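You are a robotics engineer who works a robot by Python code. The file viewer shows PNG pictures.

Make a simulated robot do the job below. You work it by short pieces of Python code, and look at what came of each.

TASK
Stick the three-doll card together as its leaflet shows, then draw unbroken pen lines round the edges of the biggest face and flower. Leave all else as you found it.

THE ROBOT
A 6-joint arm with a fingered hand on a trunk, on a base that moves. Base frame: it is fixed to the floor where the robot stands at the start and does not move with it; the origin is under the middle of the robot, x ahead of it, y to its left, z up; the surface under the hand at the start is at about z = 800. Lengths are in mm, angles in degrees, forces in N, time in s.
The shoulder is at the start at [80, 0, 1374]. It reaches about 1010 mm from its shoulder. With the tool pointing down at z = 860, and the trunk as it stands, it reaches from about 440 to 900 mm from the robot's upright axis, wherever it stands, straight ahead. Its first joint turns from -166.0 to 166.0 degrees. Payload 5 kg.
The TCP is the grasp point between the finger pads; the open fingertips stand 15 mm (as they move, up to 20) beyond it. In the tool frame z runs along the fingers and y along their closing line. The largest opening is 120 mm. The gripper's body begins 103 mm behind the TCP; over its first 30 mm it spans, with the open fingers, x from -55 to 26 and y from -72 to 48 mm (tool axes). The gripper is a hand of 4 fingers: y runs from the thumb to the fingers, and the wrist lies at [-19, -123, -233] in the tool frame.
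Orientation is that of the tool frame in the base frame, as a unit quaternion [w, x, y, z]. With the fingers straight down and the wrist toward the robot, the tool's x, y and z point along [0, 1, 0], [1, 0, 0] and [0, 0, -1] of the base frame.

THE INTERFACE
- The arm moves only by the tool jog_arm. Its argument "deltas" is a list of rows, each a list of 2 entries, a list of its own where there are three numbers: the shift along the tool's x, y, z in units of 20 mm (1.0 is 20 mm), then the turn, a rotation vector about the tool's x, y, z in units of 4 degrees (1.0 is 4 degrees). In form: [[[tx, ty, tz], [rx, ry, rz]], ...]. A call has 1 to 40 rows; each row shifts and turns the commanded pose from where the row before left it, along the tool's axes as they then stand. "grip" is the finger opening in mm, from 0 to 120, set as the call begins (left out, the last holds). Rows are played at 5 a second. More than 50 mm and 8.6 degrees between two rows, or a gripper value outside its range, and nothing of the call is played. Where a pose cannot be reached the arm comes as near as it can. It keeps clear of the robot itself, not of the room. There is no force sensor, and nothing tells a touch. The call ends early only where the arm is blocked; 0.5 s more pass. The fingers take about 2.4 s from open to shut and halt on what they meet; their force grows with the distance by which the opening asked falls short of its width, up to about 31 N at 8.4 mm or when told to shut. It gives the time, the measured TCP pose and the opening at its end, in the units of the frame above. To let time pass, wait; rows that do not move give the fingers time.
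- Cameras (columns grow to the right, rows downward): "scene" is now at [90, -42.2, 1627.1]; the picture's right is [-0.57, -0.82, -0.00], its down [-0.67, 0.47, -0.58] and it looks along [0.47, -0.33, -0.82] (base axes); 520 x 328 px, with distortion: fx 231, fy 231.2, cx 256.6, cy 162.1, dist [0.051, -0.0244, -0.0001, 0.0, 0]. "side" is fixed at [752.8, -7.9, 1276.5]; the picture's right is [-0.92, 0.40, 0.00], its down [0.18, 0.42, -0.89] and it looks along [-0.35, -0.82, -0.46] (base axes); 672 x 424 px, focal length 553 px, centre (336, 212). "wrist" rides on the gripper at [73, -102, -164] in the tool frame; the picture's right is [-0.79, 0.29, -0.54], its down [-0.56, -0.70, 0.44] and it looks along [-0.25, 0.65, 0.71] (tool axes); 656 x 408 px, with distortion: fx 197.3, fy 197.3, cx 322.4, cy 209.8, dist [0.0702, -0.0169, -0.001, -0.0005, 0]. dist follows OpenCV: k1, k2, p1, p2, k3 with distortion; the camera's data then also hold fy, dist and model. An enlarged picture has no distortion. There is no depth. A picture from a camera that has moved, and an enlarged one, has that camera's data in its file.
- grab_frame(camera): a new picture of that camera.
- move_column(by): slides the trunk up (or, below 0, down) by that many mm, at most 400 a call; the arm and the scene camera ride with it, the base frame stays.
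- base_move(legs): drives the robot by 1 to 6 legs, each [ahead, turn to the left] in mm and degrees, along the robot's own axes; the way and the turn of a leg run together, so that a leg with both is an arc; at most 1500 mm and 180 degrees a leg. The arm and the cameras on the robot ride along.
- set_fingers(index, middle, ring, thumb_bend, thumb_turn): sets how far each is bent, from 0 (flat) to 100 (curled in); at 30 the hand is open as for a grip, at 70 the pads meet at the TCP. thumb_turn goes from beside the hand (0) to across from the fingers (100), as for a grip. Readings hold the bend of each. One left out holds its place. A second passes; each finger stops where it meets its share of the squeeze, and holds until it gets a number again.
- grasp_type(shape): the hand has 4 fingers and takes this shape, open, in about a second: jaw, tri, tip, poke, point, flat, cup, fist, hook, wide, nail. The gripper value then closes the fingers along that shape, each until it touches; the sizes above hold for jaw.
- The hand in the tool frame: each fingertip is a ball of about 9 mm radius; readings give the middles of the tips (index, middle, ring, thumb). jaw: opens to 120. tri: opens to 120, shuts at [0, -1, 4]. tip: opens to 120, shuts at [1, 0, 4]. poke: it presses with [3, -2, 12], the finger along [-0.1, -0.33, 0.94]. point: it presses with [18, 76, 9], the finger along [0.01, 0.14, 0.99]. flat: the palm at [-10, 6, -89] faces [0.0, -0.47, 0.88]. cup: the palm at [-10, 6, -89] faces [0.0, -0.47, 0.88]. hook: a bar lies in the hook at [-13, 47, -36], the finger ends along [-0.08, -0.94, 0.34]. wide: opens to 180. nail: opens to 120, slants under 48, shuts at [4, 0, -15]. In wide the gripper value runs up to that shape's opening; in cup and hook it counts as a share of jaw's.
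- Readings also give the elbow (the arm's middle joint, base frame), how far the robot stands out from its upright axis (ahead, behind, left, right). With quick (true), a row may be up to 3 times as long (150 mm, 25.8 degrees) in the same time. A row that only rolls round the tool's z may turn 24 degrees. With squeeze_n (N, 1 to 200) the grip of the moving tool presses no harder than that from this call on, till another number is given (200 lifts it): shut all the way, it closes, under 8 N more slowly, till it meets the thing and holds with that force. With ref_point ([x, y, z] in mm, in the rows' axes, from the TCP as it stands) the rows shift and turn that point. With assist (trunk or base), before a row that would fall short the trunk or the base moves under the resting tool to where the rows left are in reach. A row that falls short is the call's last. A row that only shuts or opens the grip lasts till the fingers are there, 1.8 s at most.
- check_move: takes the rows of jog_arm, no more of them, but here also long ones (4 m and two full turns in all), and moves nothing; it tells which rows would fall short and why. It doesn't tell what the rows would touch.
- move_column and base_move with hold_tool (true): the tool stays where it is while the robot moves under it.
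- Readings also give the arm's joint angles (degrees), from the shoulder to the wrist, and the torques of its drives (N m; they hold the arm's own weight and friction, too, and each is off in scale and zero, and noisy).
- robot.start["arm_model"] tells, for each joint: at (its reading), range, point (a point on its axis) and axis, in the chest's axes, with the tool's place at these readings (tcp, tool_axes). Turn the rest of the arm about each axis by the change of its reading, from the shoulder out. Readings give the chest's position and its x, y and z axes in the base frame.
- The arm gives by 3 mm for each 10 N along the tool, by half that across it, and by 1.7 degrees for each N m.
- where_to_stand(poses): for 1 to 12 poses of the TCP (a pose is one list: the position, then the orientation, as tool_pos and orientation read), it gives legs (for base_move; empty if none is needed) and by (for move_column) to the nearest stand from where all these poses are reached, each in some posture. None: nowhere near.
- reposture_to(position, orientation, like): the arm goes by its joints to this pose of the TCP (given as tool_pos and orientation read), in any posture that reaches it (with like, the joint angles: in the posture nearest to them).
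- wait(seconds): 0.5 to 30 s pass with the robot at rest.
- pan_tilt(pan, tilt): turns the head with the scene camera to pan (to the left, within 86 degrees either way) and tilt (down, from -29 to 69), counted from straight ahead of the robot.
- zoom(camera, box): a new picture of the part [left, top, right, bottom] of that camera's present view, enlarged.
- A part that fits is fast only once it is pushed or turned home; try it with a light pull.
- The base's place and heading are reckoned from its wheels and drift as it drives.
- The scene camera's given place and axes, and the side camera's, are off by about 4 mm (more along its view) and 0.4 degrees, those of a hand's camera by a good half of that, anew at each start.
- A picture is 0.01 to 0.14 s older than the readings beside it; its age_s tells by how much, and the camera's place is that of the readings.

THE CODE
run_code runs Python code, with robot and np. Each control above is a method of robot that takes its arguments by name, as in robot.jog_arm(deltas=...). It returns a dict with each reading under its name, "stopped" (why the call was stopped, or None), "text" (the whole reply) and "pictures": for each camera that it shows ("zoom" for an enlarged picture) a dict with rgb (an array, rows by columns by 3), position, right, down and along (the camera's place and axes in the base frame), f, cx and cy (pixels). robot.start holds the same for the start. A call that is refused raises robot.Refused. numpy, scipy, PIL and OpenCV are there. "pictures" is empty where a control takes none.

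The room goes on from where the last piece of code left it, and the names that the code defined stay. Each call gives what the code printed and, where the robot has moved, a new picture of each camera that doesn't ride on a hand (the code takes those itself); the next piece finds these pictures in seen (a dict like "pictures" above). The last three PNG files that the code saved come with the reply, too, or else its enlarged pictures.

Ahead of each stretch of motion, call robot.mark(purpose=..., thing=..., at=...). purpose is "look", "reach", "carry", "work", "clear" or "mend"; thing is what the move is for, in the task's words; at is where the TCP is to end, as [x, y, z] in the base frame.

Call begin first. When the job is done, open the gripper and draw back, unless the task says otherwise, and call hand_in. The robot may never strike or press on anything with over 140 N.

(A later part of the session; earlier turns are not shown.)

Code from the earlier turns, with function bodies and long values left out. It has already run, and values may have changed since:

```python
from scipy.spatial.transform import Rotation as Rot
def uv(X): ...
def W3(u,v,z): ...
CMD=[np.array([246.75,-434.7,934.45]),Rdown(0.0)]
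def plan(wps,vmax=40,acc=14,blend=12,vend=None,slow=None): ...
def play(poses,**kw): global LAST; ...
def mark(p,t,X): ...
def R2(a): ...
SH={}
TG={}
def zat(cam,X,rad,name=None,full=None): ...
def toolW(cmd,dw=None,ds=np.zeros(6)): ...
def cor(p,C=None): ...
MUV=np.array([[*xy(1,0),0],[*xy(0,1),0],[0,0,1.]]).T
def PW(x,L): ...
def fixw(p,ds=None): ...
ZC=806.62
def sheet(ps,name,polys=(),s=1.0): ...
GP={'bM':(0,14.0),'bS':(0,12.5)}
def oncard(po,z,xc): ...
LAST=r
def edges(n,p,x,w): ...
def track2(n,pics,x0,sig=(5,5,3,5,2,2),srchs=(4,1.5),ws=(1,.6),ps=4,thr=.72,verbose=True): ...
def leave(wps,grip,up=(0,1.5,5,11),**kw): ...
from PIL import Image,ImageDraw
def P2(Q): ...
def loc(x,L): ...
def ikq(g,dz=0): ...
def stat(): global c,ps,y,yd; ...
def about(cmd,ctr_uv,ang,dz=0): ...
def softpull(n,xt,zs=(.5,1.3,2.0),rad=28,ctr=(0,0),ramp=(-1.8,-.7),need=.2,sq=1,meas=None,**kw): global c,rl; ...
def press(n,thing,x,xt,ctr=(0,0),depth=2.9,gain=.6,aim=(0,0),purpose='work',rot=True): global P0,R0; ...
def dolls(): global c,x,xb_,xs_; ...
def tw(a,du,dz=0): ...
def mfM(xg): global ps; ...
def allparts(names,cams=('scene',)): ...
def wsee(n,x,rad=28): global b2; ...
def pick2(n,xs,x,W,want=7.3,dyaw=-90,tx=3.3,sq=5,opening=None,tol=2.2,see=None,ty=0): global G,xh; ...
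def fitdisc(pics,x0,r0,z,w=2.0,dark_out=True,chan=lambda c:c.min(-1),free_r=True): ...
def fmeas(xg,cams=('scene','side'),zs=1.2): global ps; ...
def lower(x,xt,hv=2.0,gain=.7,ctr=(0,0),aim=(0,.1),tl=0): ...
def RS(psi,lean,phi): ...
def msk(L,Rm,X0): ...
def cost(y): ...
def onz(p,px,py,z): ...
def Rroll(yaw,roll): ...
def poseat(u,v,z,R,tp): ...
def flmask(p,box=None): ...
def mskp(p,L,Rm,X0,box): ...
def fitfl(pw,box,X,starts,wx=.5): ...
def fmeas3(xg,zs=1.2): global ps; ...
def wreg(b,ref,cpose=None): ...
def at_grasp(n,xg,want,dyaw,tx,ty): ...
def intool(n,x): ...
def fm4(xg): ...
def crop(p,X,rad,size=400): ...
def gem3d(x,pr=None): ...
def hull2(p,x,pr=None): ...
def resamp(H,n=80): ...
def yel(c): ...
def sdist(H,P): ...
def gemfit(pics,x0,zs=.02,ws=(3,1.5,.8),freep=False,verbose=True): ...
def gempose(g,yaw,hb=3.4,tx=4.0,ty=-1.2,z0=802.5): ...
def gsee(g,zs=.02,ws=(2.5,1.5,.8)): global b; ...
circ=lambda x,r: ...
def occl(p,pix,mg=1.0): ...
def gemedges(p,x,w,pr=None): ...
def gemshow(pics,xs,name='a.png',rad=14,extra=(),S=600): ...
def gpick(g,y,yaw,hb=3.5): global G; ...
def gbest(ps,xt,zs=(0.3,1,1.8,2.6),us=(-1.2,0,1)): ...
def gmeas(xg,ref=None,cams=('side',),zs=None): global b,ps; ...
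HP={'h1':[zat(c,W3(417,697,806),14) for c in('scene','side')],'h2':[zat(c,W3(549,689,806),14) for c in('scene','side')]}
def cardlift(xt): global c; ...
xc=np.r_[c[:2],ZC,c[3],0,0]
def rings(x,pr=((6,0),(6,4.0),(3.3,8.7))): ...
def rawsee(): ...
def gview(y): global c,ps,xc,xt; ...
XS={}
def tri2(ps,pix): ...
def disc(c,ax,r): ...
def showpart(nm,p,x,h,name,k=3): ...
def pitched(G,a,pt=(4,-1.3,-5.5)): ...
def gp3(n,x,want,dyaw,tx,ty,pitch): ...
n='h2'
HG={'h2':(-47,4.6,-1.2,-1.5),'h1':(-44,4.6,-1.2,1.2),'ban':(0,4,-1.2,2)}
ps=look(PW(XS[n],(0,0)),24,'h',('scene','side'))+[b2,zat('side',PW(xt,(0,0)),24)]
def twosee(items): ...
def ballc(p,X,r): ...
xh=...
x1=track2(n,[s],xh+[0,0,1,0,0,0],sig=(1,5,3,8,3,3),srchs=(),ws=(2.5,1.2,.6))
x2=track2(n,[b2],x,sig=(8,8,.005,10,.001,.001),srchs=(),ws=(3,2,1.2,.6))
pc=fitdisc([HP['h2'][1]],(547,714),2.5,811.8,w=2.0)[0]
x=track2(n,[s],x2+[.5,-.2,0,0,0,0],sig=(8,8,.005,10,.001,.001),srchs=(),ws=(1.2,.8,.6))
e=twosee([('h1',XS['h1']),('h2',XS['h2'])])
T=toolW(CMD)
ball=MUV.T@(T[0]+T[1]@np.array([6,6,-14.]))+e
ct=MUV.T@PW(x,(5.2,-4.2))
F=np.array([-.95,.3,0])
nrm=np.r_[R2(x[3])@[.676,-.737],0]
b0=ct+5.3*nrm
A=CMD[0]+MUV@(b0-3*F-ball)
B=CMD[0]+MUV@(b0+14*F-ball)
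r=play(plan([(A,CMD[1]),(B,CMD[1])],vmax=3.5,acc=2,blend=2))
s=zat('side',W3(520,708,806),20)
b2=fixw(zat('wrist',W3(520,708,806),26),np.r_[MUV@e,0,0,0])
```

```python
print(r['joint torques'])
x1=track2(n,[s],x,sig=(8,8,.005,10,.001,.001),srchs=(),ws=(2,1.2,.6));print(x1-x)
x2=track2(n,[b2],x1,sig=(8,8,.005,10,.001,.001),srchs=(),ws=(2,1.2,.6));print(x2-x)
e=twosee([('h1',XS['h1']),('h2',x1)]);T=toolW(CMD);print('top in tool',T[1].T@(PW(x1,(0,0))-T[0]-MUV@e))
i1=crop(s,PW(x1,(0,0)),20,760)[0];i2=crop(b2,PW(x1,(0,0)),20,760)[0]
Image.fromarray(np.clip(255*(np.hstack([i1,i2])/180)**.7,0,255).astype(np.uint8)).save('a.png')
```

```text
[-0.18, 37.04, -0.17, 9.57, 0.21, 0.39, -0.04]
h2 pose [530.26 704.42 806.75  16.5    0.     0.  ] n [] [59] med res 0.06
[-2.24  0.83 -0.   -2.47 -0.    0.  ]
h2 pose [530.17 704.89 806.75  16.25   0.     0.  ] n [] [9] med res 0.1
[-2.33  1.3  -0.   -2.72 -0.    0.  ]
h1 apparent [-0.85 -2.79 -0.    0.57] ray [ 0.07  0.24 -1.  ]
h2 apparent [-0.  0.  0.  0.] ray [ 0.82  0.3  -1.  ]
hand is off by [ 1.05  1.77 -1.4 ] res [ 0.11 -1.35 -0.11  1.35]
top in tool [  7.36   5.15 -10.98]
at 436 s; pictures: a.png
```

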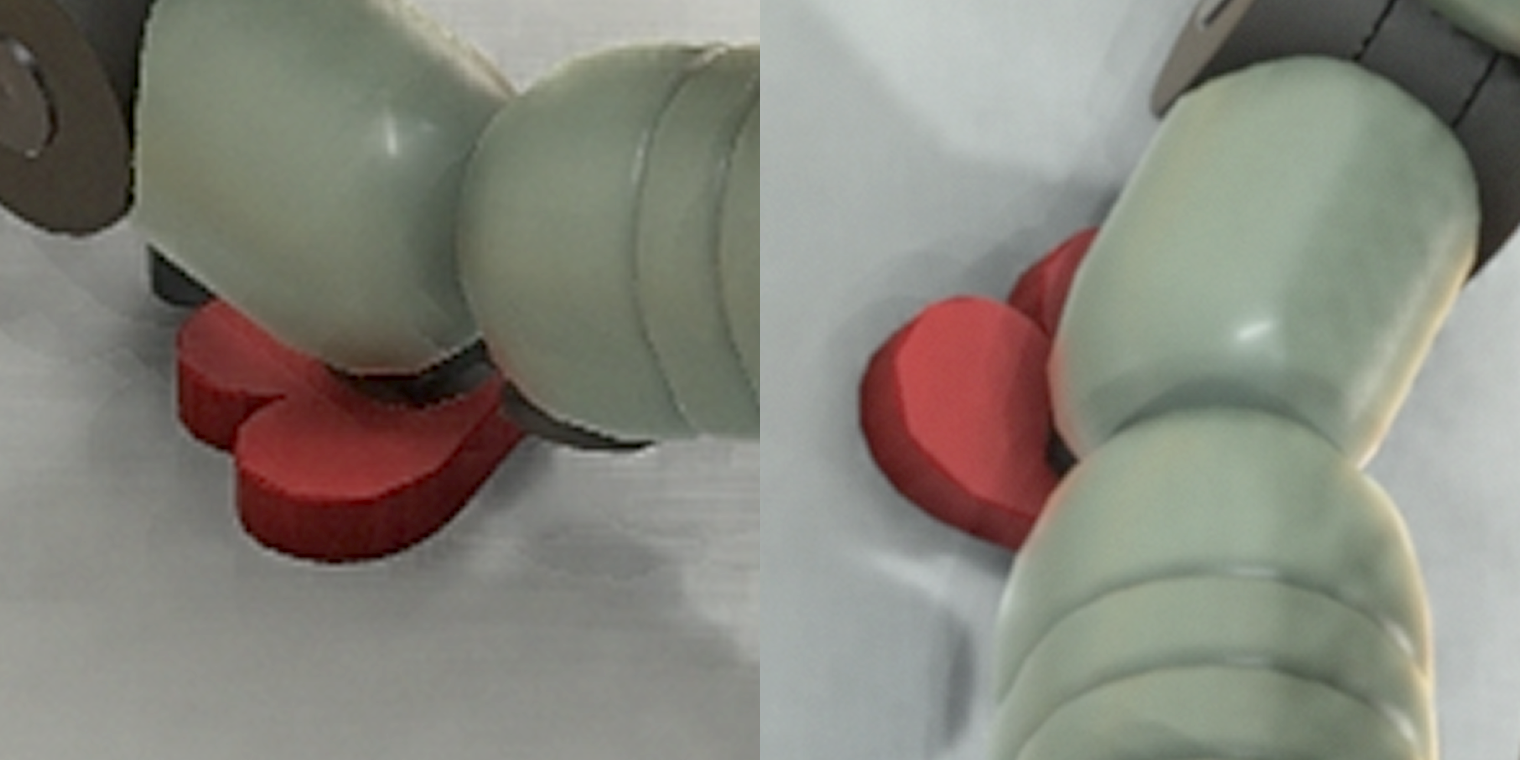

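```python
x=x1.copy();XS['h2']=x
T=toolW(CMD);e0=np.array([-.3,1.3,2.7]);ball=MUV.T@(T[0]+T[1]@np.array([5.8,6.3,-14.3]))+e0
ct=MUV.T@PW(x,(5.2,-4.2));nrm=np.r_[R2(x[3])@[.676,-.737],0];b0=ct+7.1*nrm;b0[2]=798.0+14.3
A=CMD[0]+MUV@(b0-3*F-ball);U=CMD[0]+[0,0,4.5];V=A.copy();V[2]=U[2]
r=play(plan([(U,CMD[1]),(V,CMD[1]),(A,CMD[1])],vmax=6,acc=3,blend=2.5));print(r['joint torques'])
s=zat('side',PW(x,(0,0)),20);x1=track2(n,[s],x,sig=(8,8,.005,10,.001,.001),srchs=(),ws=(2,1.2,.6));print(x1-x)
e=twosee([('h1',XS['h1']),('h2',x1)]);T=toolW(CMD);print('top in tool',T[1].T@(PW(x1,(0,0))-T[0]-MUV@e))
b2=fixw(zat('wrist',PW(x,(0,0)),26),np.r_[MUV@e,0,0,0]);sheet([s,b2],'a.png',[(PW(x1,SH[n]),'yellow')],1.3)
```

```text
t 437.9 stop None uvz [547.54 689.94] 796.6 yaw -40.21 err uvz [0.41 2.68] -0.71 rot [0.22 0.3  0.34] gap 0.2 tips [5.8, 6.4, -14.5] [3.3, -9.0, -17.1] chest 1239.7 j6 -50.0
[0.21, 40.54, 0.14, 11.45, 0.56, 0.91, -0.03]
h2 pose [530.35 704.4  806.75  16.74   0.     0.  ] n [] [99] med res 0.07
[ 0.09 -0.02  0.    0.23  0.   -0.  ]
h1 apparent [ 0.2  -1.8  -0.    0.25] ray [-0.02  0.29 -1.  ]
h2 apparent [-2.09 -2.55 -0.   -0.23] ray [ 0.72  0.33 -1.  ]
hand is off by [-0.14  1.21  3.1 ] res [-0.02  0.32  0.02 -0.32]
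top in tool [21.99  1.73 -8.51]
at 438 s; pictures: scene, side, a.png
```

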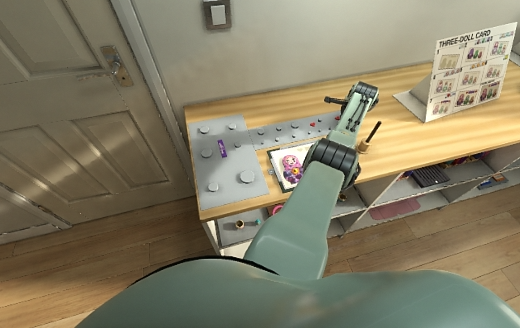

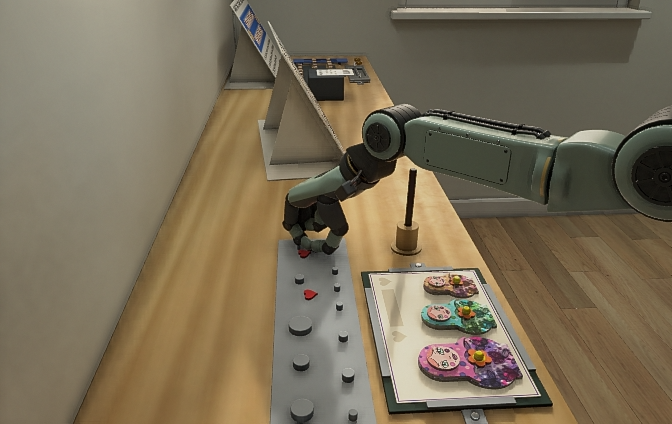

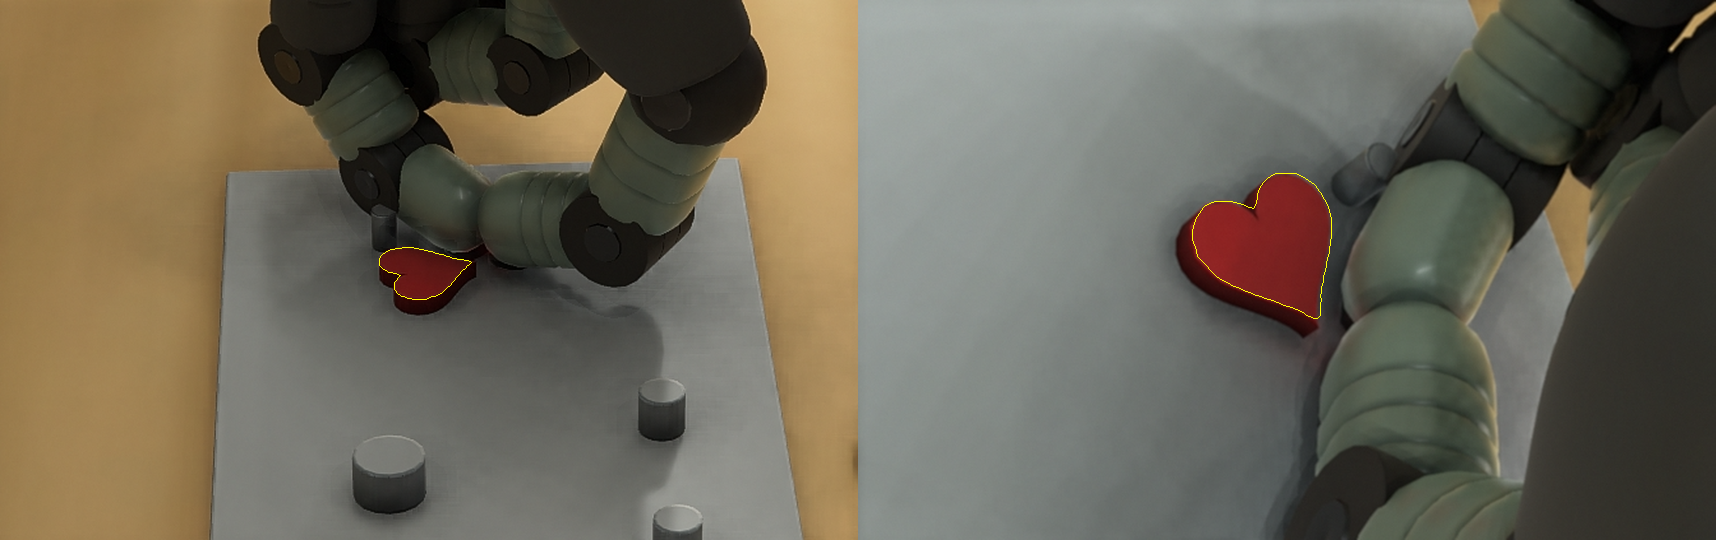

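```python
B=CMD[0]+MUV@(9*F);r=play(plan([(B,CMD[1])],vmax=3,acc=2));print(r['joint torques'])
def hsee(x,d):
    global s,b2,e
    s=zat('side',PW(x,(0,0)),20);best=None
    for k in(0,.5,1):
        for dy in(-15,0,15):
            y=track2(n,[s],x+np.r_[k*d,dy,0,0],sig=(8,8,.005,20,.001,.001),srchs=(),ws=(2.5,1.5,.8,.5),verbose=False);m=len(edges(n,s,y,.35)[0])
            if best is None or m>best[0]:best=(m,y)
    y=best[1];print('heart',best[0],y,y-x)
    e=twosee([('h1',XS['h1']),('h2',y)]);T=toolW(CMD);print('top in tool',T[1].T@(PW(y,(0,0))-T[0]-MUV@e))
    b2=fixw(zat('wrist',PW(y,(0,0)),26),np.r_[MUV@e,0,0,0]);sheet([s,b2],'a.png',[(PW(y,SH[n]),'yellow')],1.3);return y
x=hsee(x1,6*F)
```

```text
t 439.4 stop None uvz [542.66 689.93] 799.7 yaw -40.68 err uvz [ 4.09 -0.03] 2.39 rot [-0.13 -0.15 -0.13] gap 0.2 tips [5.8, 6.4, -14.5] [3.1, -7.8, -17.3] chest 1240.4 j6 -52.2
[-4.82, 34.81, -0.72, 9.2, 2.39, 0.27, 0.16]
heart 94 [529.36 704.77 806.75  15.28   0.    -0.  ] [-0.98  0.37 -0.   -1.46  0.   -0.  ]
h1 apparent [-2.37 -1.47 -0.    0.98] ray [ 0.02  0.28 -1.  ]
h2 apparent [  0.43  -1.35  -0.   -23.62] ray [ 0.79  0.32 -1.  ]
hand is off by [ 2.43  2.49 -3.61] res [-0.    0.02  0.   -0.02]
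top in tool [ 15.85   2.41 -15.18]
at 440 s; pictures: scene, side, a.png
```

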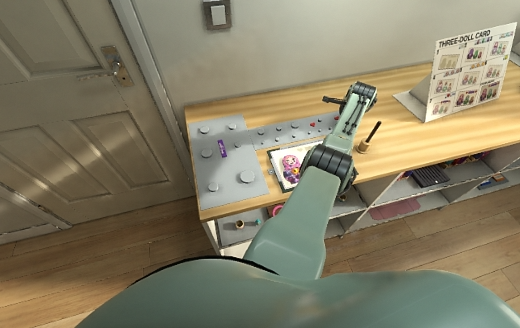

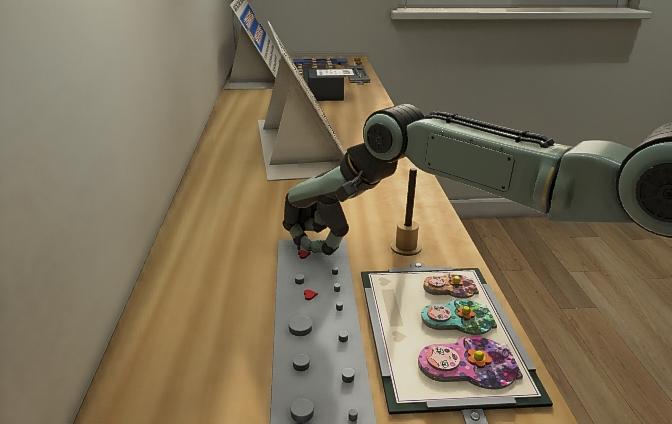

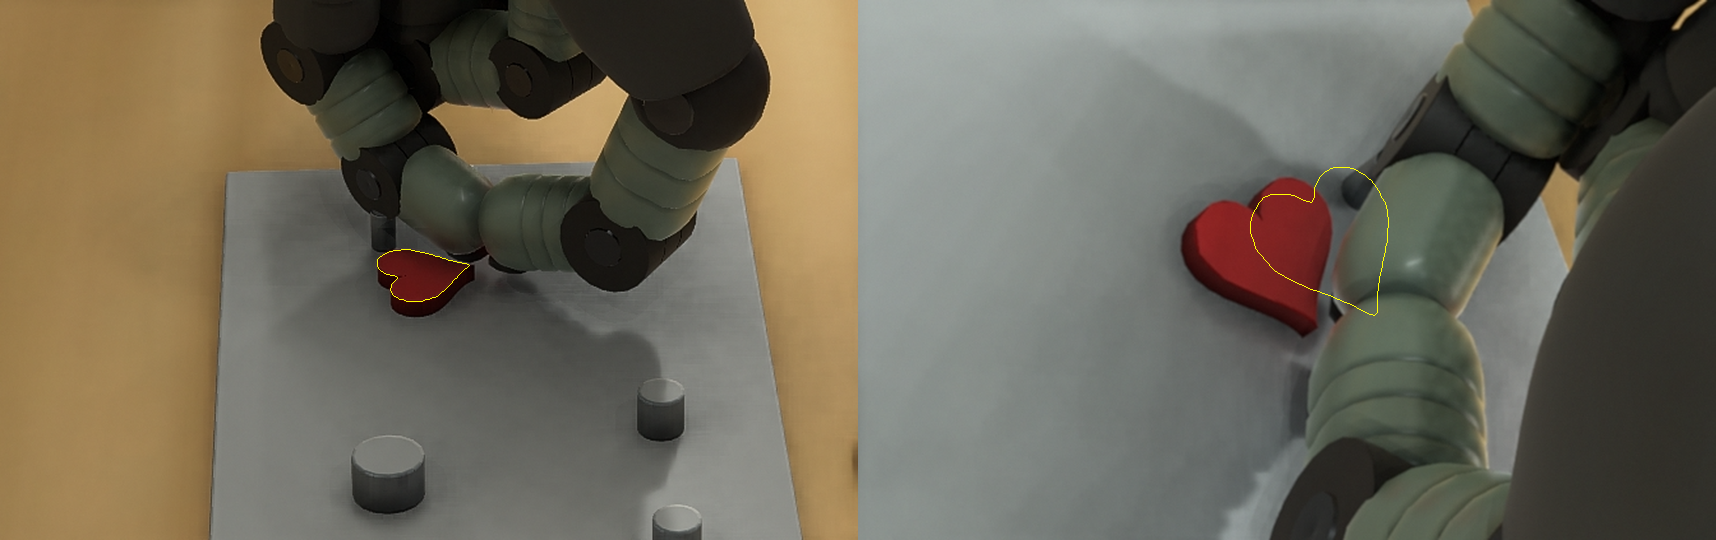

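```python
B=CMD[0]+MUV@(-7*F)+[0,0,2];r=play(plan([(B,CMD[1])],vmax=4,acc=3));print(r['joint torques'])
s2=zat('side',W3(480,690,806),30)
for q,rr in(((451,713),8),((471,658),5),((426.3,658.8),5)):
    print(fitdisc([HP['h1'][1]],q,rr,811.8,w=2.0)[:2],fitdisc([s2],q,rr,811.8,w=2.0)[:2])
x=hsee(x,0*F);XS['h2']=x
for dy in(-22,-30,-38,-45):
    G=gp3(n,x,7.4,dy,4,-1.2,-1.5);G=(G[0]-[0,0,3],G[1]);print(dy,round(x[3]+dy),[ikq(G,dz) for dz in(0,50,100,150)])
G=gp3(n,x,7.4,-22,4,-1.2,-1.5);q=Rot.from_matrix(G[1]).as_quat();print(robot.where_to_stand(poses=[[*map(float,G[0]),float(q[3]),*map(float,q[:3])]])['text'])
print({k:v for k,v in LAST.items() if k not in('pictures','text')})
```

```text
t 441.0 stop None uvz [545.03 690.44] 800.3 yaw -40.21 err uvz [-0.19  2.58] 0.99 rot [-0.05 -0.01  0.34] gap 0.2 tips [6.2, 5.1, -14.9] [3.6, -8.8, -17.0] chest 1240.2 j6 -51.0
[-0.38, 38.74, -0.72, 9.92, 0.68, 0.69, 0.05]
(array([452.76, 713.76]), np.float64(6.927176302722533)) (array([452.8 , 713.72]), np.float64(6.894675696754067))
(array([472.73, 658.85]), np.float64(4.543772750069014)) (array([472.74, 658.74]), np.float64(4.499229043896198))
(array([427.82, 658.92]), np.float64(4.554975818021563)) (array([427.81, 658.82]), np.float64(4.518674445832168))
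heart 103 [528.55 705.2  806.75  13.08   0.     0.  ] [-0.81  0.43 -0.   -2.2   0.    0.  ]
h1 apparent [ 0.94 -2.52 -0.   -0.48] ray [-0.01  0.28 -1.  ]
h2 apparent [-1.39 -1.96 -0.   -0.21] ray [ 0.72  0.33 -1.  ]
hand is off by [-0.9   1.28  3.15] res [ 0.02 -0.36 -0.02  0.36]
top in tool [21.43  2.33 -6.44]
-22 -9 [(array([ 67.,  68.,   0.,  12.,  30., -50., -52.]), np.float64(25.3)), (array([ 68.,  72.,   0.,  12.,  28., -54., -50.]), np.float64(15.2)), (array([ 68.,  76.,   0.,  12.,  27., -58., -48.]), np.float64(7.9)), (array([ 68.,  80.,   0.,  12.,  26., -62., -46.]), np.float64(3.4))]
-30 -17 [(array([ 67.,  68.,   0.,  12.,  25., -47., -42.]), np.float64(15.4)), (array([ 67.,  72.,   0.,  12.,  24., -51., -40.]), np.float64(5.2)), (array([ 67.,  72.,   0.,  22.,  21., -60., -36.]), np.float64(0.0)), (array([ 67.,  72.,   0.,  29.,  20., -68., -33.]), np.float64(0.0))]
-38 -25 [(array([ 65.,  68.,   0.,  12.,  19., -44., -31.]), np.float64(7.0)), (array([ 66.,  67.,   0.,  24.,  16., -55., -27.]), np.float64(0.0)), (array([ 66.,  66.,   0.,  34.,  15., -64., -24.]), np.float64(0.0)), (array([ 66.,  68.,   0.,  38.,  14., -70., -22.]), np.float64(0.0))]
-45 -32 [(array([ 64.,  68.,   0.,  12.,  12., -43., -19.]), np.float64(1.1)), (array([ 64.,  63.,   0.,  32.,  10., -57., -16.]), np.float64(0.0)), (array([ 64.,  63.,   0.,  39.,   9., -65., -14.]), np.float64(0.0)), (array([ 64.,  66.,   0.,  43.,   9., -71., -13.]), np.float64(0.0))]
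legs: [[0.0, -90.0], [225.0, 0.0], [0.0, 90.0]]
by: 0.0
{'stopped': None, 'time': 441.0, 'tool_pos': [471.5, -742.6, 800.3], 'orientation': [0.015, 0.965, 0.263, 0.003], 'finger_gap': 0.2, 'shape': 'nail', 'bend': [76.0, 100.0, 100.0, 53.0, 100.0], 'fingertips': [[6.2, 5.1, -14.9], [-10.7, -2.9, -66.1], [-33.2, -6.3, -76.2], [3.6, -8.8, -17.0]], 'joint angles': [64.2, 60.1, 0.0, 29.5, 3.6, -51.0, -6.0], 'joint torques': [-0.38, 38.74, -0.72, 9.92, 0.68, 0.69, 0.05], 'elbow': [242.0, -334.7, 1071.5], "joints allow a turn about the tool's z of": [30.0, -10.0], 'trunk travel left (down, up)': [-519.0, 321.0], 'robot x, y, heading': [3.8, 2.3, 0.2], 'stands out': [519.0, 296.0, 338.0, 804.0], 'chest position': [1.0, 1.0, 1240.2], 'chest axes': [[1.0, 0.0001, 0.0004], [-0.0001, 1.0, -0.0003], [-0.0004, 0.0003, 1.0]], 'head pan, tilt': [-35.0, 54.7]}
at 441 s; pictures: scene, side, a.png
```

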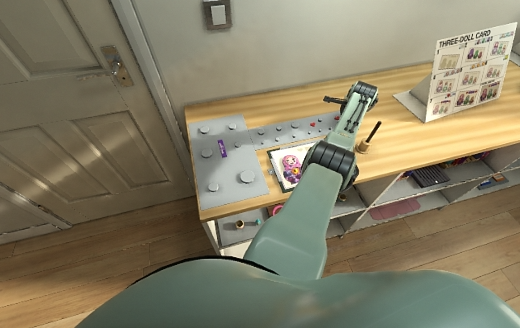

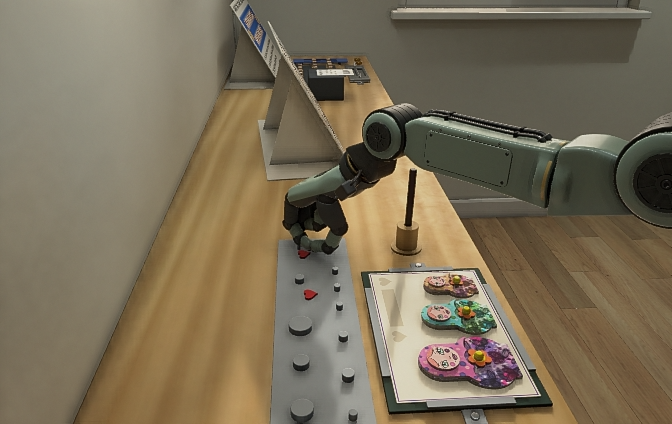

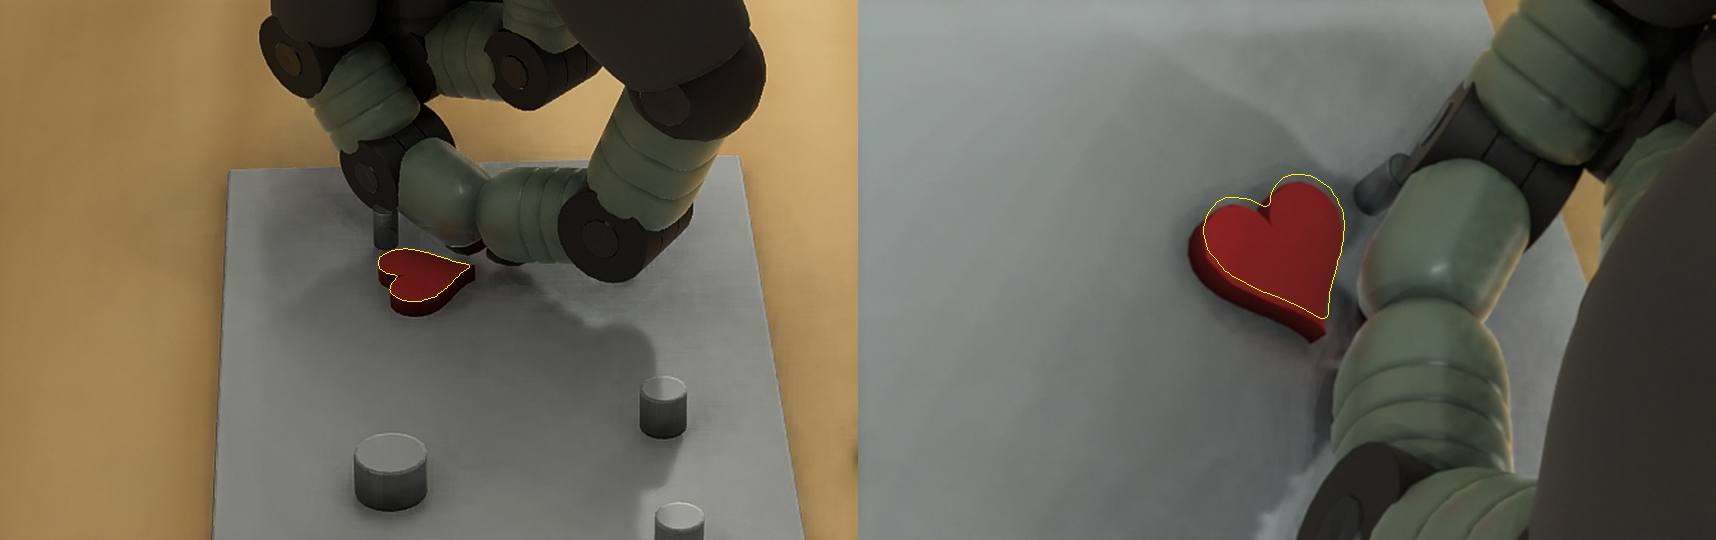

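```python
HG['h2']=(-44.5,3.4,-1.2,-3.5)
G0=gp3(n,XS[n],7.4,*HG[n]);ec=np.array([-.9,1.4,3.0])
G=(G0[0]-MUV@ec+[0,0,1.0],G0[1]);print(ikq(G),ikq((G[0]-[0,0,1.5],G[1])))
mark('reach','heart',G[0])
U=CMD[0]+[0,0,10];V=G[0].copy();V[2]=U[2]
pl=plan([(U,CMD[1]),(V,G[1])],vmax=12,acc=5,blend=3)
r=play(pl[:2]);r=play(pl[2:]+[pl[-1]],grip=17)
e=twosee([('h1',XS['h1']),('h2',XS['h2'])]);T=toolW(CMD);print('heart in tool',T[1].T@(PW(XS[n],GP[n])-T[0]-MUV@e))
s=zat('side',PW(XS[n],(0,0)),20);b2=fixw(zat('wrist',PW(XS[n],(0,0)),26),np.r_[MUV@e,0,0,0]);sheet([s,b2],'a.png',[(PW(XS[n],SH[n]),'yellow')],1.3)
```

```text
(array([ 65.,  62.,   0.,  25.,  12., -48., -19.]), np.float64(0.0)) (array([ 65.,  62.,   0.,  24.,  12., -47., -19.]), np.float64(0.0))
t 441.8 stop None uvz [544.87 690.6 ] 805.9 yaw -40.21 err uvz [-0.34  2.7 ] -0.73 rot [0.11 0.27 0.32] gap 0.2 tips [5.1, 5.7, -13.9] [3.6, -8.8, -17.0] chest 1240.2 j6 -52.7
t 443.0 stop None uvz [536.82 706.32] 809.4 yaw -31.29 err uvz [0.54 1.66] 0.09 rot [ 0.15  0.14 -0.  ] gap 16.5 tips [4.0, 18.3, -15.1] [3.8, -20.3, -15.7] chest 1241.3 j6 -49.7
h1 apparent [-0.17 -1.09 -0.    0.27] ray [ 0.02  0.33 -1.  ]
h2 apparent [-2.04 -1.36 -0.   -0.04] ray [ 0.72  0.37 -1.  ]
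hand is off by [0.12 0.29 2.68] res [-0.    0.08  0.   -0.08]
heart in tool [ 4.87 -1.32  2.96]
at 443 s; pictures: scene, side, a.png
```

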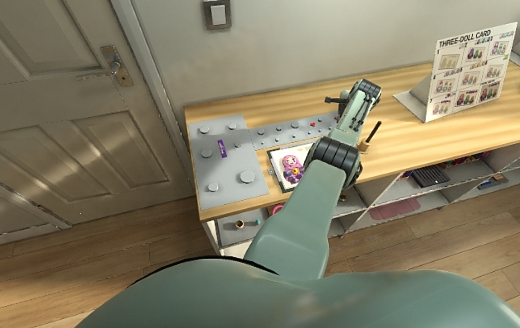

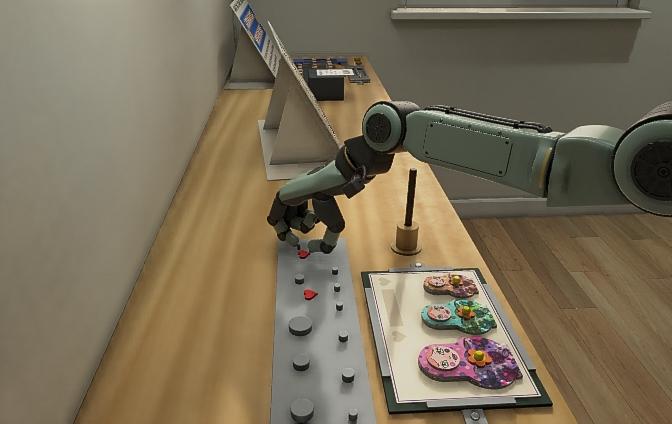

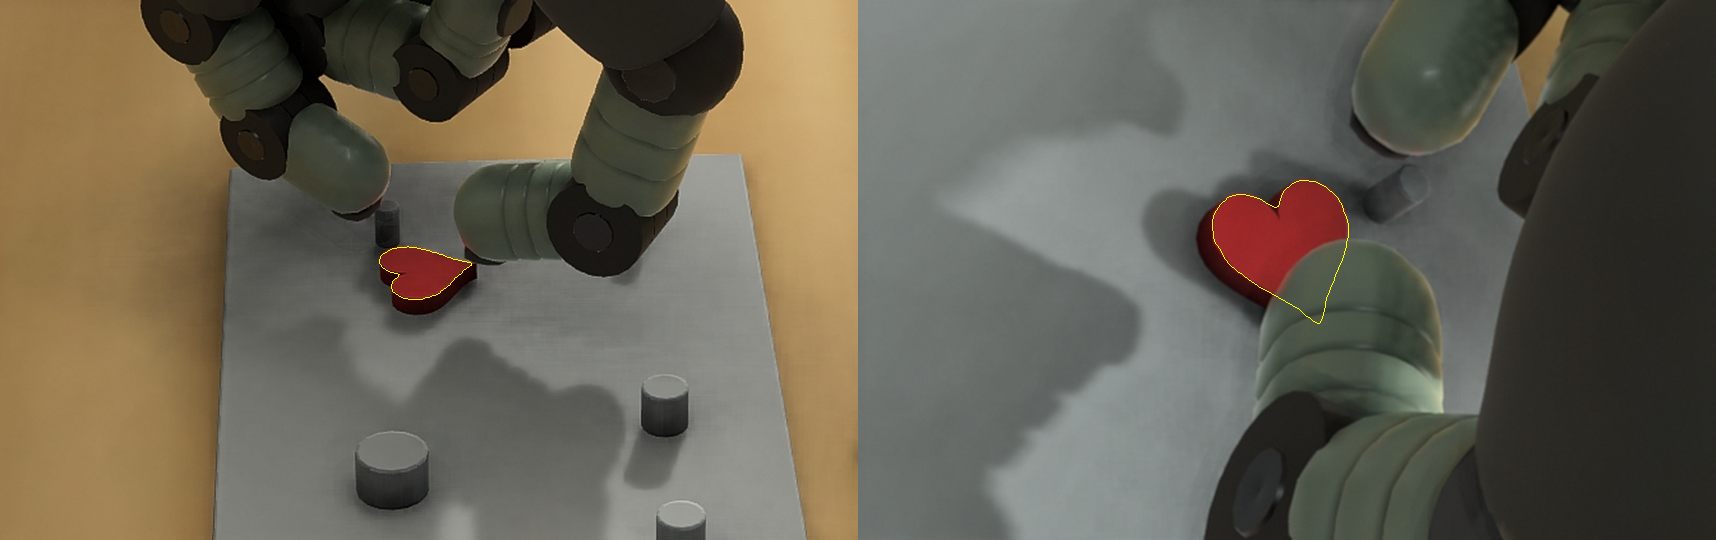

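```python
G=(G0[0]-MUV@np.array([-.1,.5,2.7])+[0,0,.3],G0[1])
r=play(plan([(G[0]+[0,0,4],G[1]),G],vmax=4,acc=2.5,blend=2));print(r['joint torques'])
x=hsee(XS[n],0*F);T=toolW(CMD);print('heart in tool',T[1].T@(PW(x,GP[n])-T[0]-MUV@e))
```

```text
t 444.3 stop None uvz [535.88 707.79] 800.9 yaw -31.29 err uvz [0.4  2.23] 1.67 rot [ 0.04  0.1  -0.  ] gap 17.3 tips [4.0, 18.3, -15.1] [3.2, -18.3, -16.7] chest 1241.6 j6 -46.4
[0.71, 39.2, -0.4, 9.67, 0.39, 0.84, -0.12]
heart 77 [528.59 705.16 806.75  13.27   0.     0.  ] [ 0.04 -0.05 -0.    0.19  0.    0.  ]
h1 apparent [ 0.47 -3.06 -0.    0.64] ray [ 0.03  0.33 -1.  ]
h2 apparent [-2.21 -2.38  0.    8.41] ray [ 0.77  0.38 -1.  ]
hand is off by [-0.54  1.46  3.53] res [ 0.03 -0.43 -0.03  0.43]
top in tool [ 3.44 -4.47 -6.47]
heart in tool [ 2.47 -1.75 -6.3 ]
at 444 s; pictures: scene, side, a.png
```

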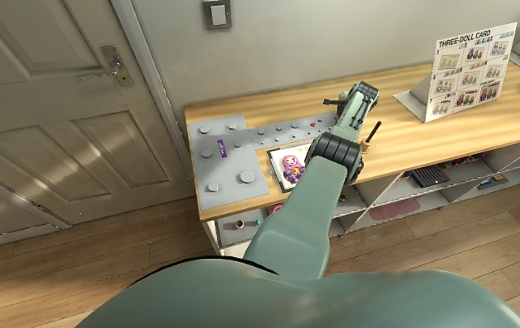

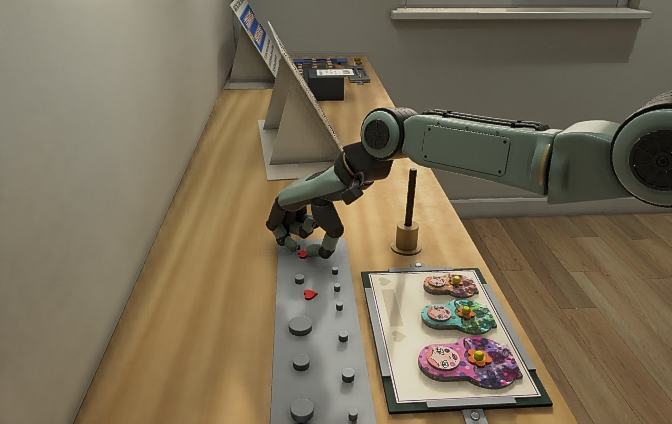

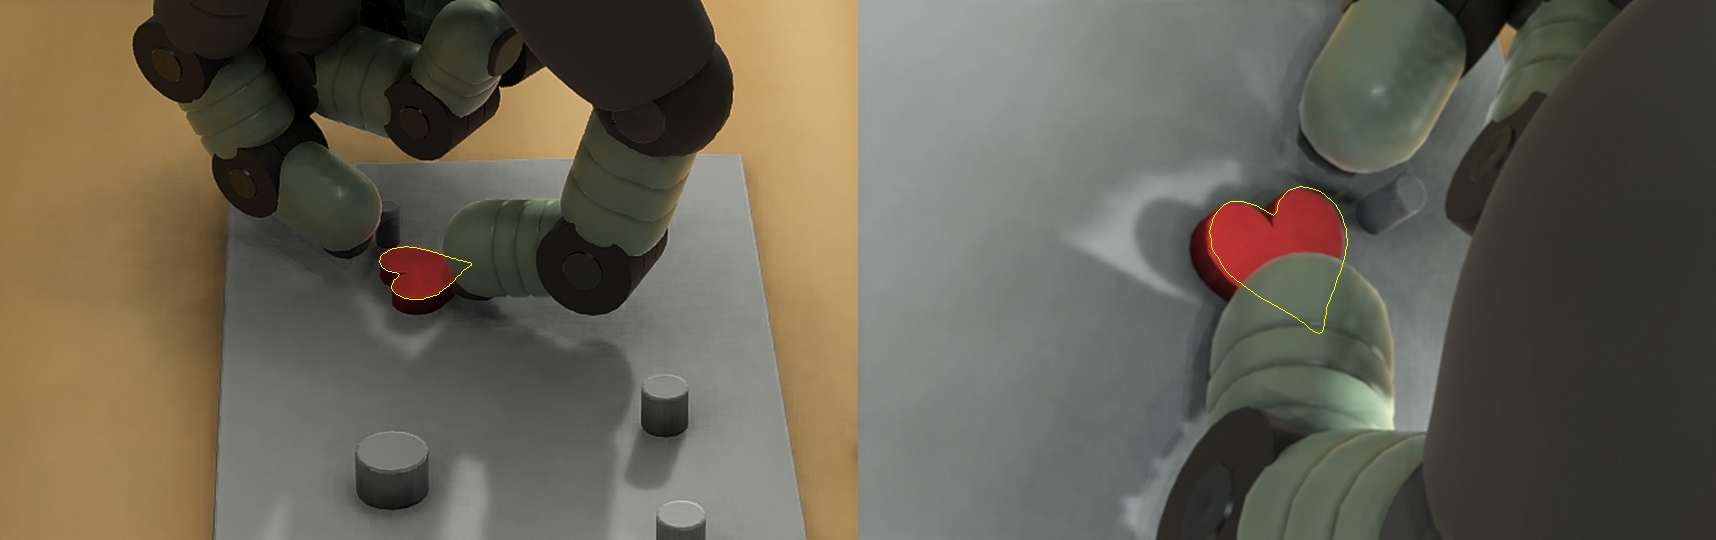

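```python
def twosee(items,e0=None):
    A=[];B=[];e0=np.array([-.4,1,2.5]) if e0 is None else e0
    for nm,x0 in items:
        p=fixw(zat('wrist',PW(x0,(0,0)),24));d=MUV.T@(PW(x0,(0,0))-cor(p)['position']);d=d/-d[2];best=None
        for o in((0,0),(1.3,0),(-1.3,0),(0,1.3),(0,-1.3)):
            y=x0.copy();y[:2]-=e0[:2]+d[:2]*e0[2]+o;y=track2(nm,[p],y,sig=(8,8,.005,.3,.001,.001),srchs=(),ws=(1.2,.8,.5),verbose=False);m=len(edges(nm,p,y,.3)[0])
            if best is None or m>best[0]:best=(m,y)
        y=best[1];print(nm,'apparent',(y-x0)[:4],best[0],'ray',d);A+=[[1,0,d[0]],[0,1,d[1]]];B+=list((x0-y)[:2])
    e=np.linalg.lstsq(np.array(A),np.array(B),rcond=None)[0];print('hand is off by',e,'res',np.array(A)@e-B);return e
e=twosee([('h1',XS['h1']),('h2',x)]);print('heart in tool',T[1].T@(PW(x,GP[n])-T[0]-MUV@e))
tp=np.array(LAST['fingertips']);b2=fixw(zat('wrist',PW(x,(0,0)),24),np.r_[MUV@e,0,0,0])
sheet([s,b2],'a.png',[(ballc(s,T[0]+MUV@e+T[1]@tp[i],9.5),'cyan') for i in(0,3)]+[(PW(x,SH[n]),'yellow')],1.3)
```

```text
h1 apparent [ 0.52 -3.06 -0.    0.09] 74 ray [ 0.02  0.35 -1.  ]
h2 apparent [-2.7  -3.35 -0.   -0.04] 46 ray [ 0.78  0.4  -1.  ]
hand is off by [-0.63  1.62  4.24] res [-0.    0.04  0.   -0.04]
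heart in tool [ 2.31 -1.88 -5.6 ]
at 444 s; pictures: a.png
```

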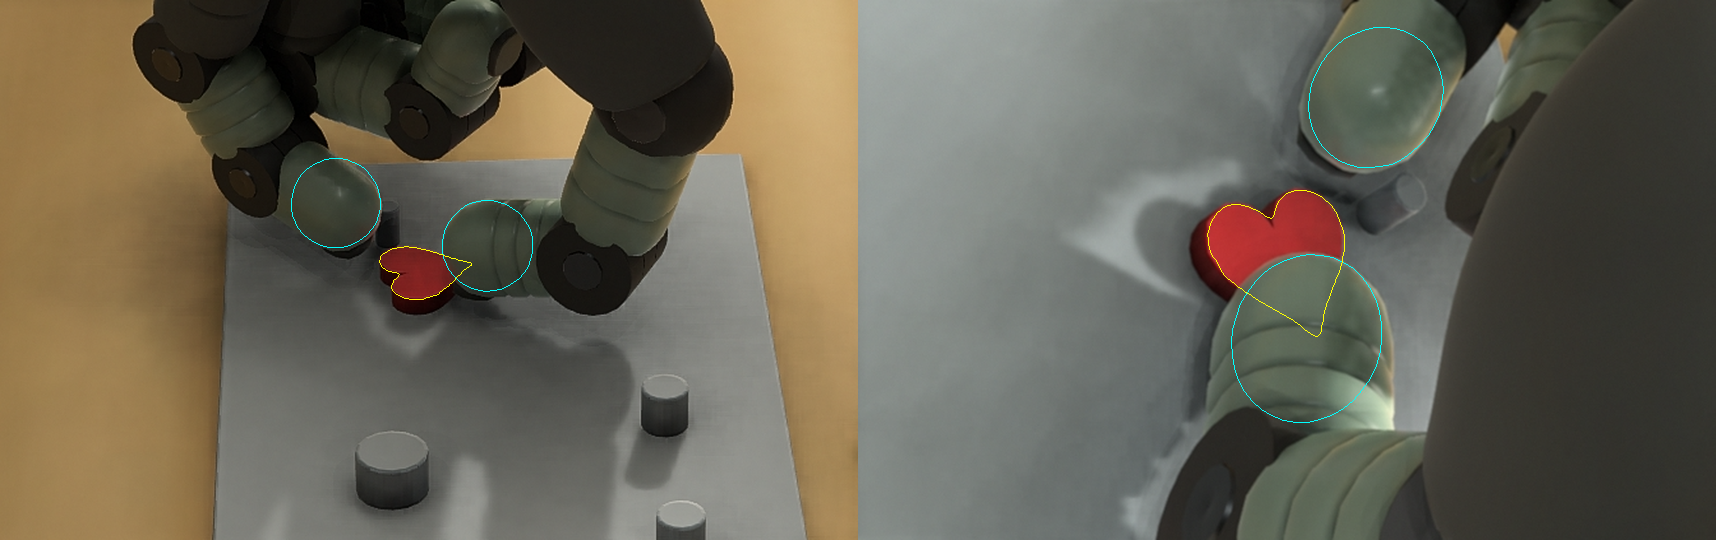

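```python
G=(CMD[0]+CMD[1]@np.array([-.5,-.4,0])-[0,0,1.0],CMD[1]);r=play([G,G]);print(r['joint torques'])
e=twosee([('h1',XS['h1']),('h2',x)],e);T=toolW(CMD);t=T[1].T@(PW(x,GP[n])-T[0]-MUV@e);print('heart in tool',t)
```

```text
t 444.7 stop None uvz [535.82 707.67] 800.7 yaw -31.29 err uvz [0.12 2.7 ] 2.49 rot [ 0.04  0.1  -0.  ] gap 17.5 tips [4.0, 18.3, -15.1] [3.2, -18.3, -16.7] chest 1241.5 j6 -46.6
[1.17, 38.4, 0.18, 9.53, 0.28, 0.72, -0.12]
h1 apparent [ 0.76 -3.81 -0.    0.08] 70 ray [ 0.02  0.36 -1.  ]
h2 apparent [-3.04 -4.18 -0.   -0.04] 42 ray [ 0.79  0.41 -1.  ]
hand is off by [-0.88  2.09  4.97] res [-0.    0.07  0.   -0.07]
heart in tool [ 2.35 -1.74 -5.88]
at 445 s; pictures: scene, side, 2086_zoom.png, 2088_zoom.png
```

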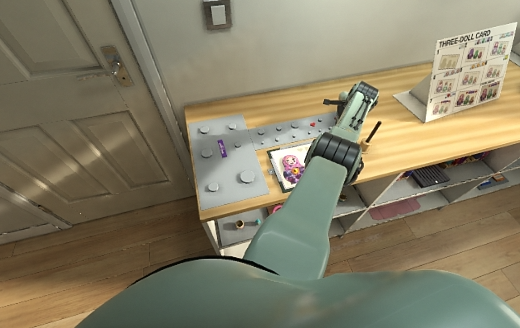

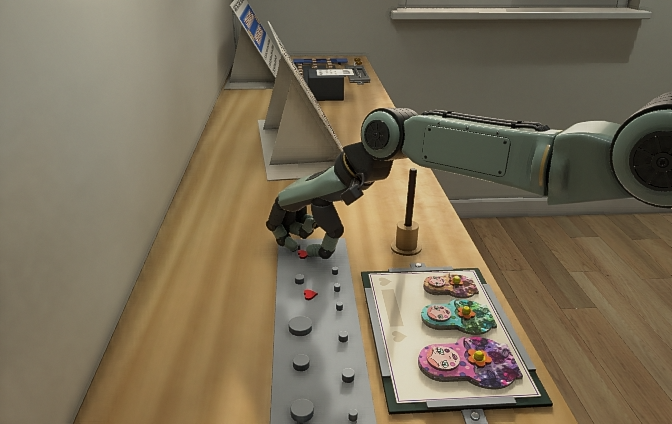

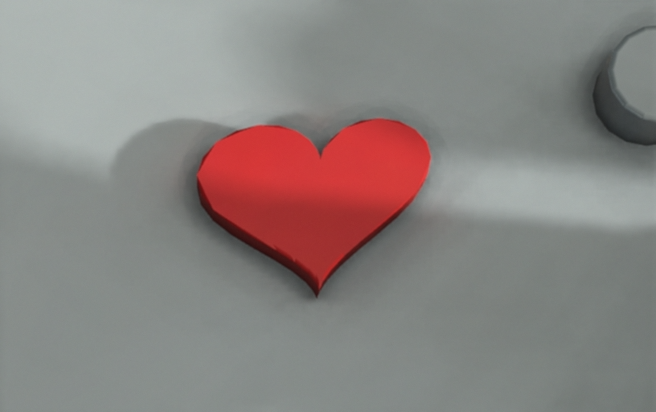

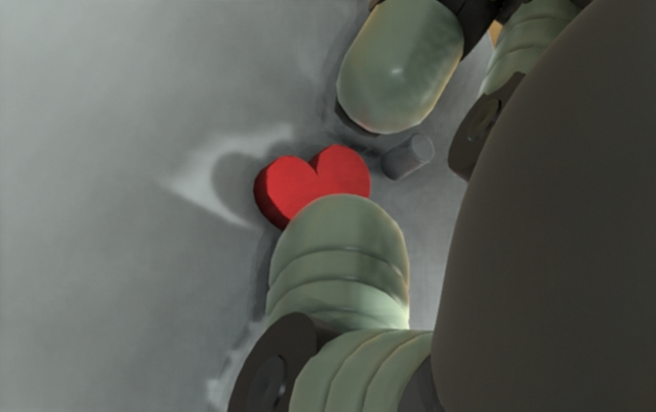

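```python
b2=fixw(zat('wrist',W3(538,712,808),16),np.r_[MUV@e,0,0,0]);s=zat('side',PW(x,(0,0)),20)
i1=crop(s,PW(x,(0,-4)),22,800)[0];i2=crop(b2,W3(540,714,808),16,800)[0]
Image.fromarray(np.clip(255*(np.hstack([i1,i2])/170)**.6,0,255).astype(np.uint8)).save('a.png')
```

```text
at 445 s; pictures: a.png
```

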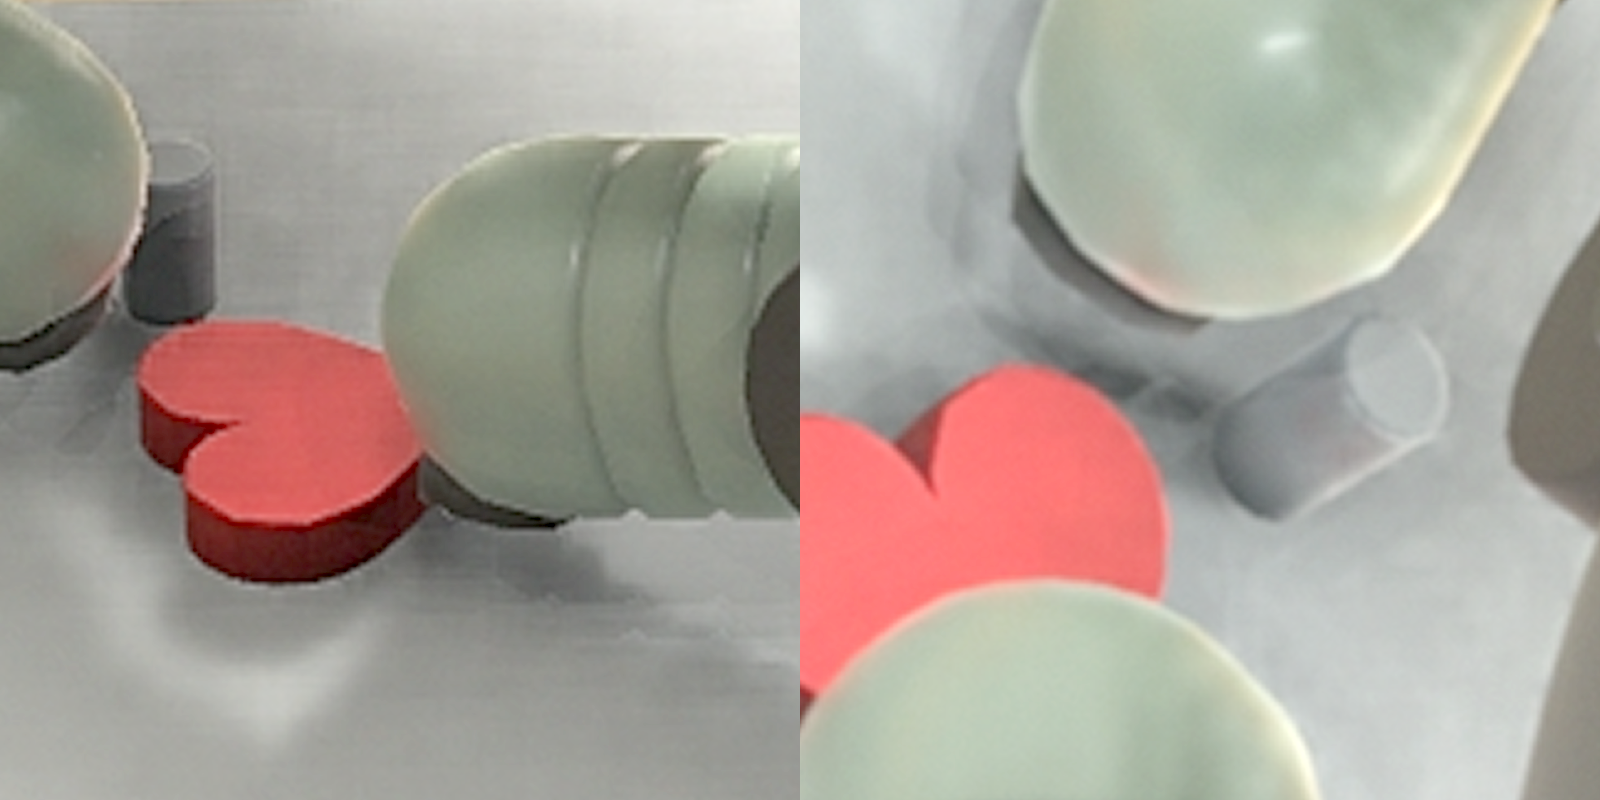

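```python
P1=CMD[0].copy();R1=CMD[1];dy=R1@np.array([0,-.6,0]);dy[2]=0
r=play([(P1+[0,0,z],R1) for z in(1.8,3.6)])
r=play([(P1+dy+[0,0,z],R1) for z in(4.2,4.2,3,1.8,1.0,1.0)],grip=20.5);print(r['joint torques'])
s=zat('side',PW(x,(0,0)),20);x=track2(n,[s],x,sig=(8,8,.005,10,.001,.001),srchs=(),ws=(1.5,1,.6))
e=twosee([('h1',XS['h1']),('h2',x)]);T=toolW(CMD);t=T[1].T@(PW(x,GP[n])-T[0]-MUV@e);print('heart in tool',t)
```

```text
t 445.7 stop None uvz [535.03 707.81] 800.1 yaw -31.29 err uvz [-0.67  2.85] -1.71 rot [ 0.15  0.14 -0.  ] gap 17.3 tips [4.0, 18.3, -15.1] [3.0, -18.8, -16.2] chest 1239.6 j6 -47.5
t 447.1 stop None uvz [534.66 707.05] 798.8 yaw -31.29 err uvz [-0.73  2.6 ] -0.41 rot [ 0.15  0.14 -0.  ] gap 20.9 tips [3.9, 19.8, -15.3] [3.4, -20.7, -17.5] chest 1239.6 j6 -47.3
[0.88, 42.7, -0.3, 11.62, 0.81, 0.88, -0.02]
h2 pose [528.59 705.18 806.75  13.26   0.     0.  ] n [] [94] med res 0.07
h1 apparent [ 0.88 -2.69 -0.    0.05] 77 ray [ 0.02  0.36 -1.  ]
h2 apparent [-1.33 -2.73 -0.   -0.01] 70 ray [ 0.79  0.41 -1.  ]
hand is off by [-0.95  1.61  2.9 ] res [ 0.   -0.05 -0.    0.05]
heart in tool [ 2.55 -0.61 -6.88]
at 447 s; pictures: scene, side, 2097_zoom.png, 2099_zoom.png, 2101_zoom.png
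```

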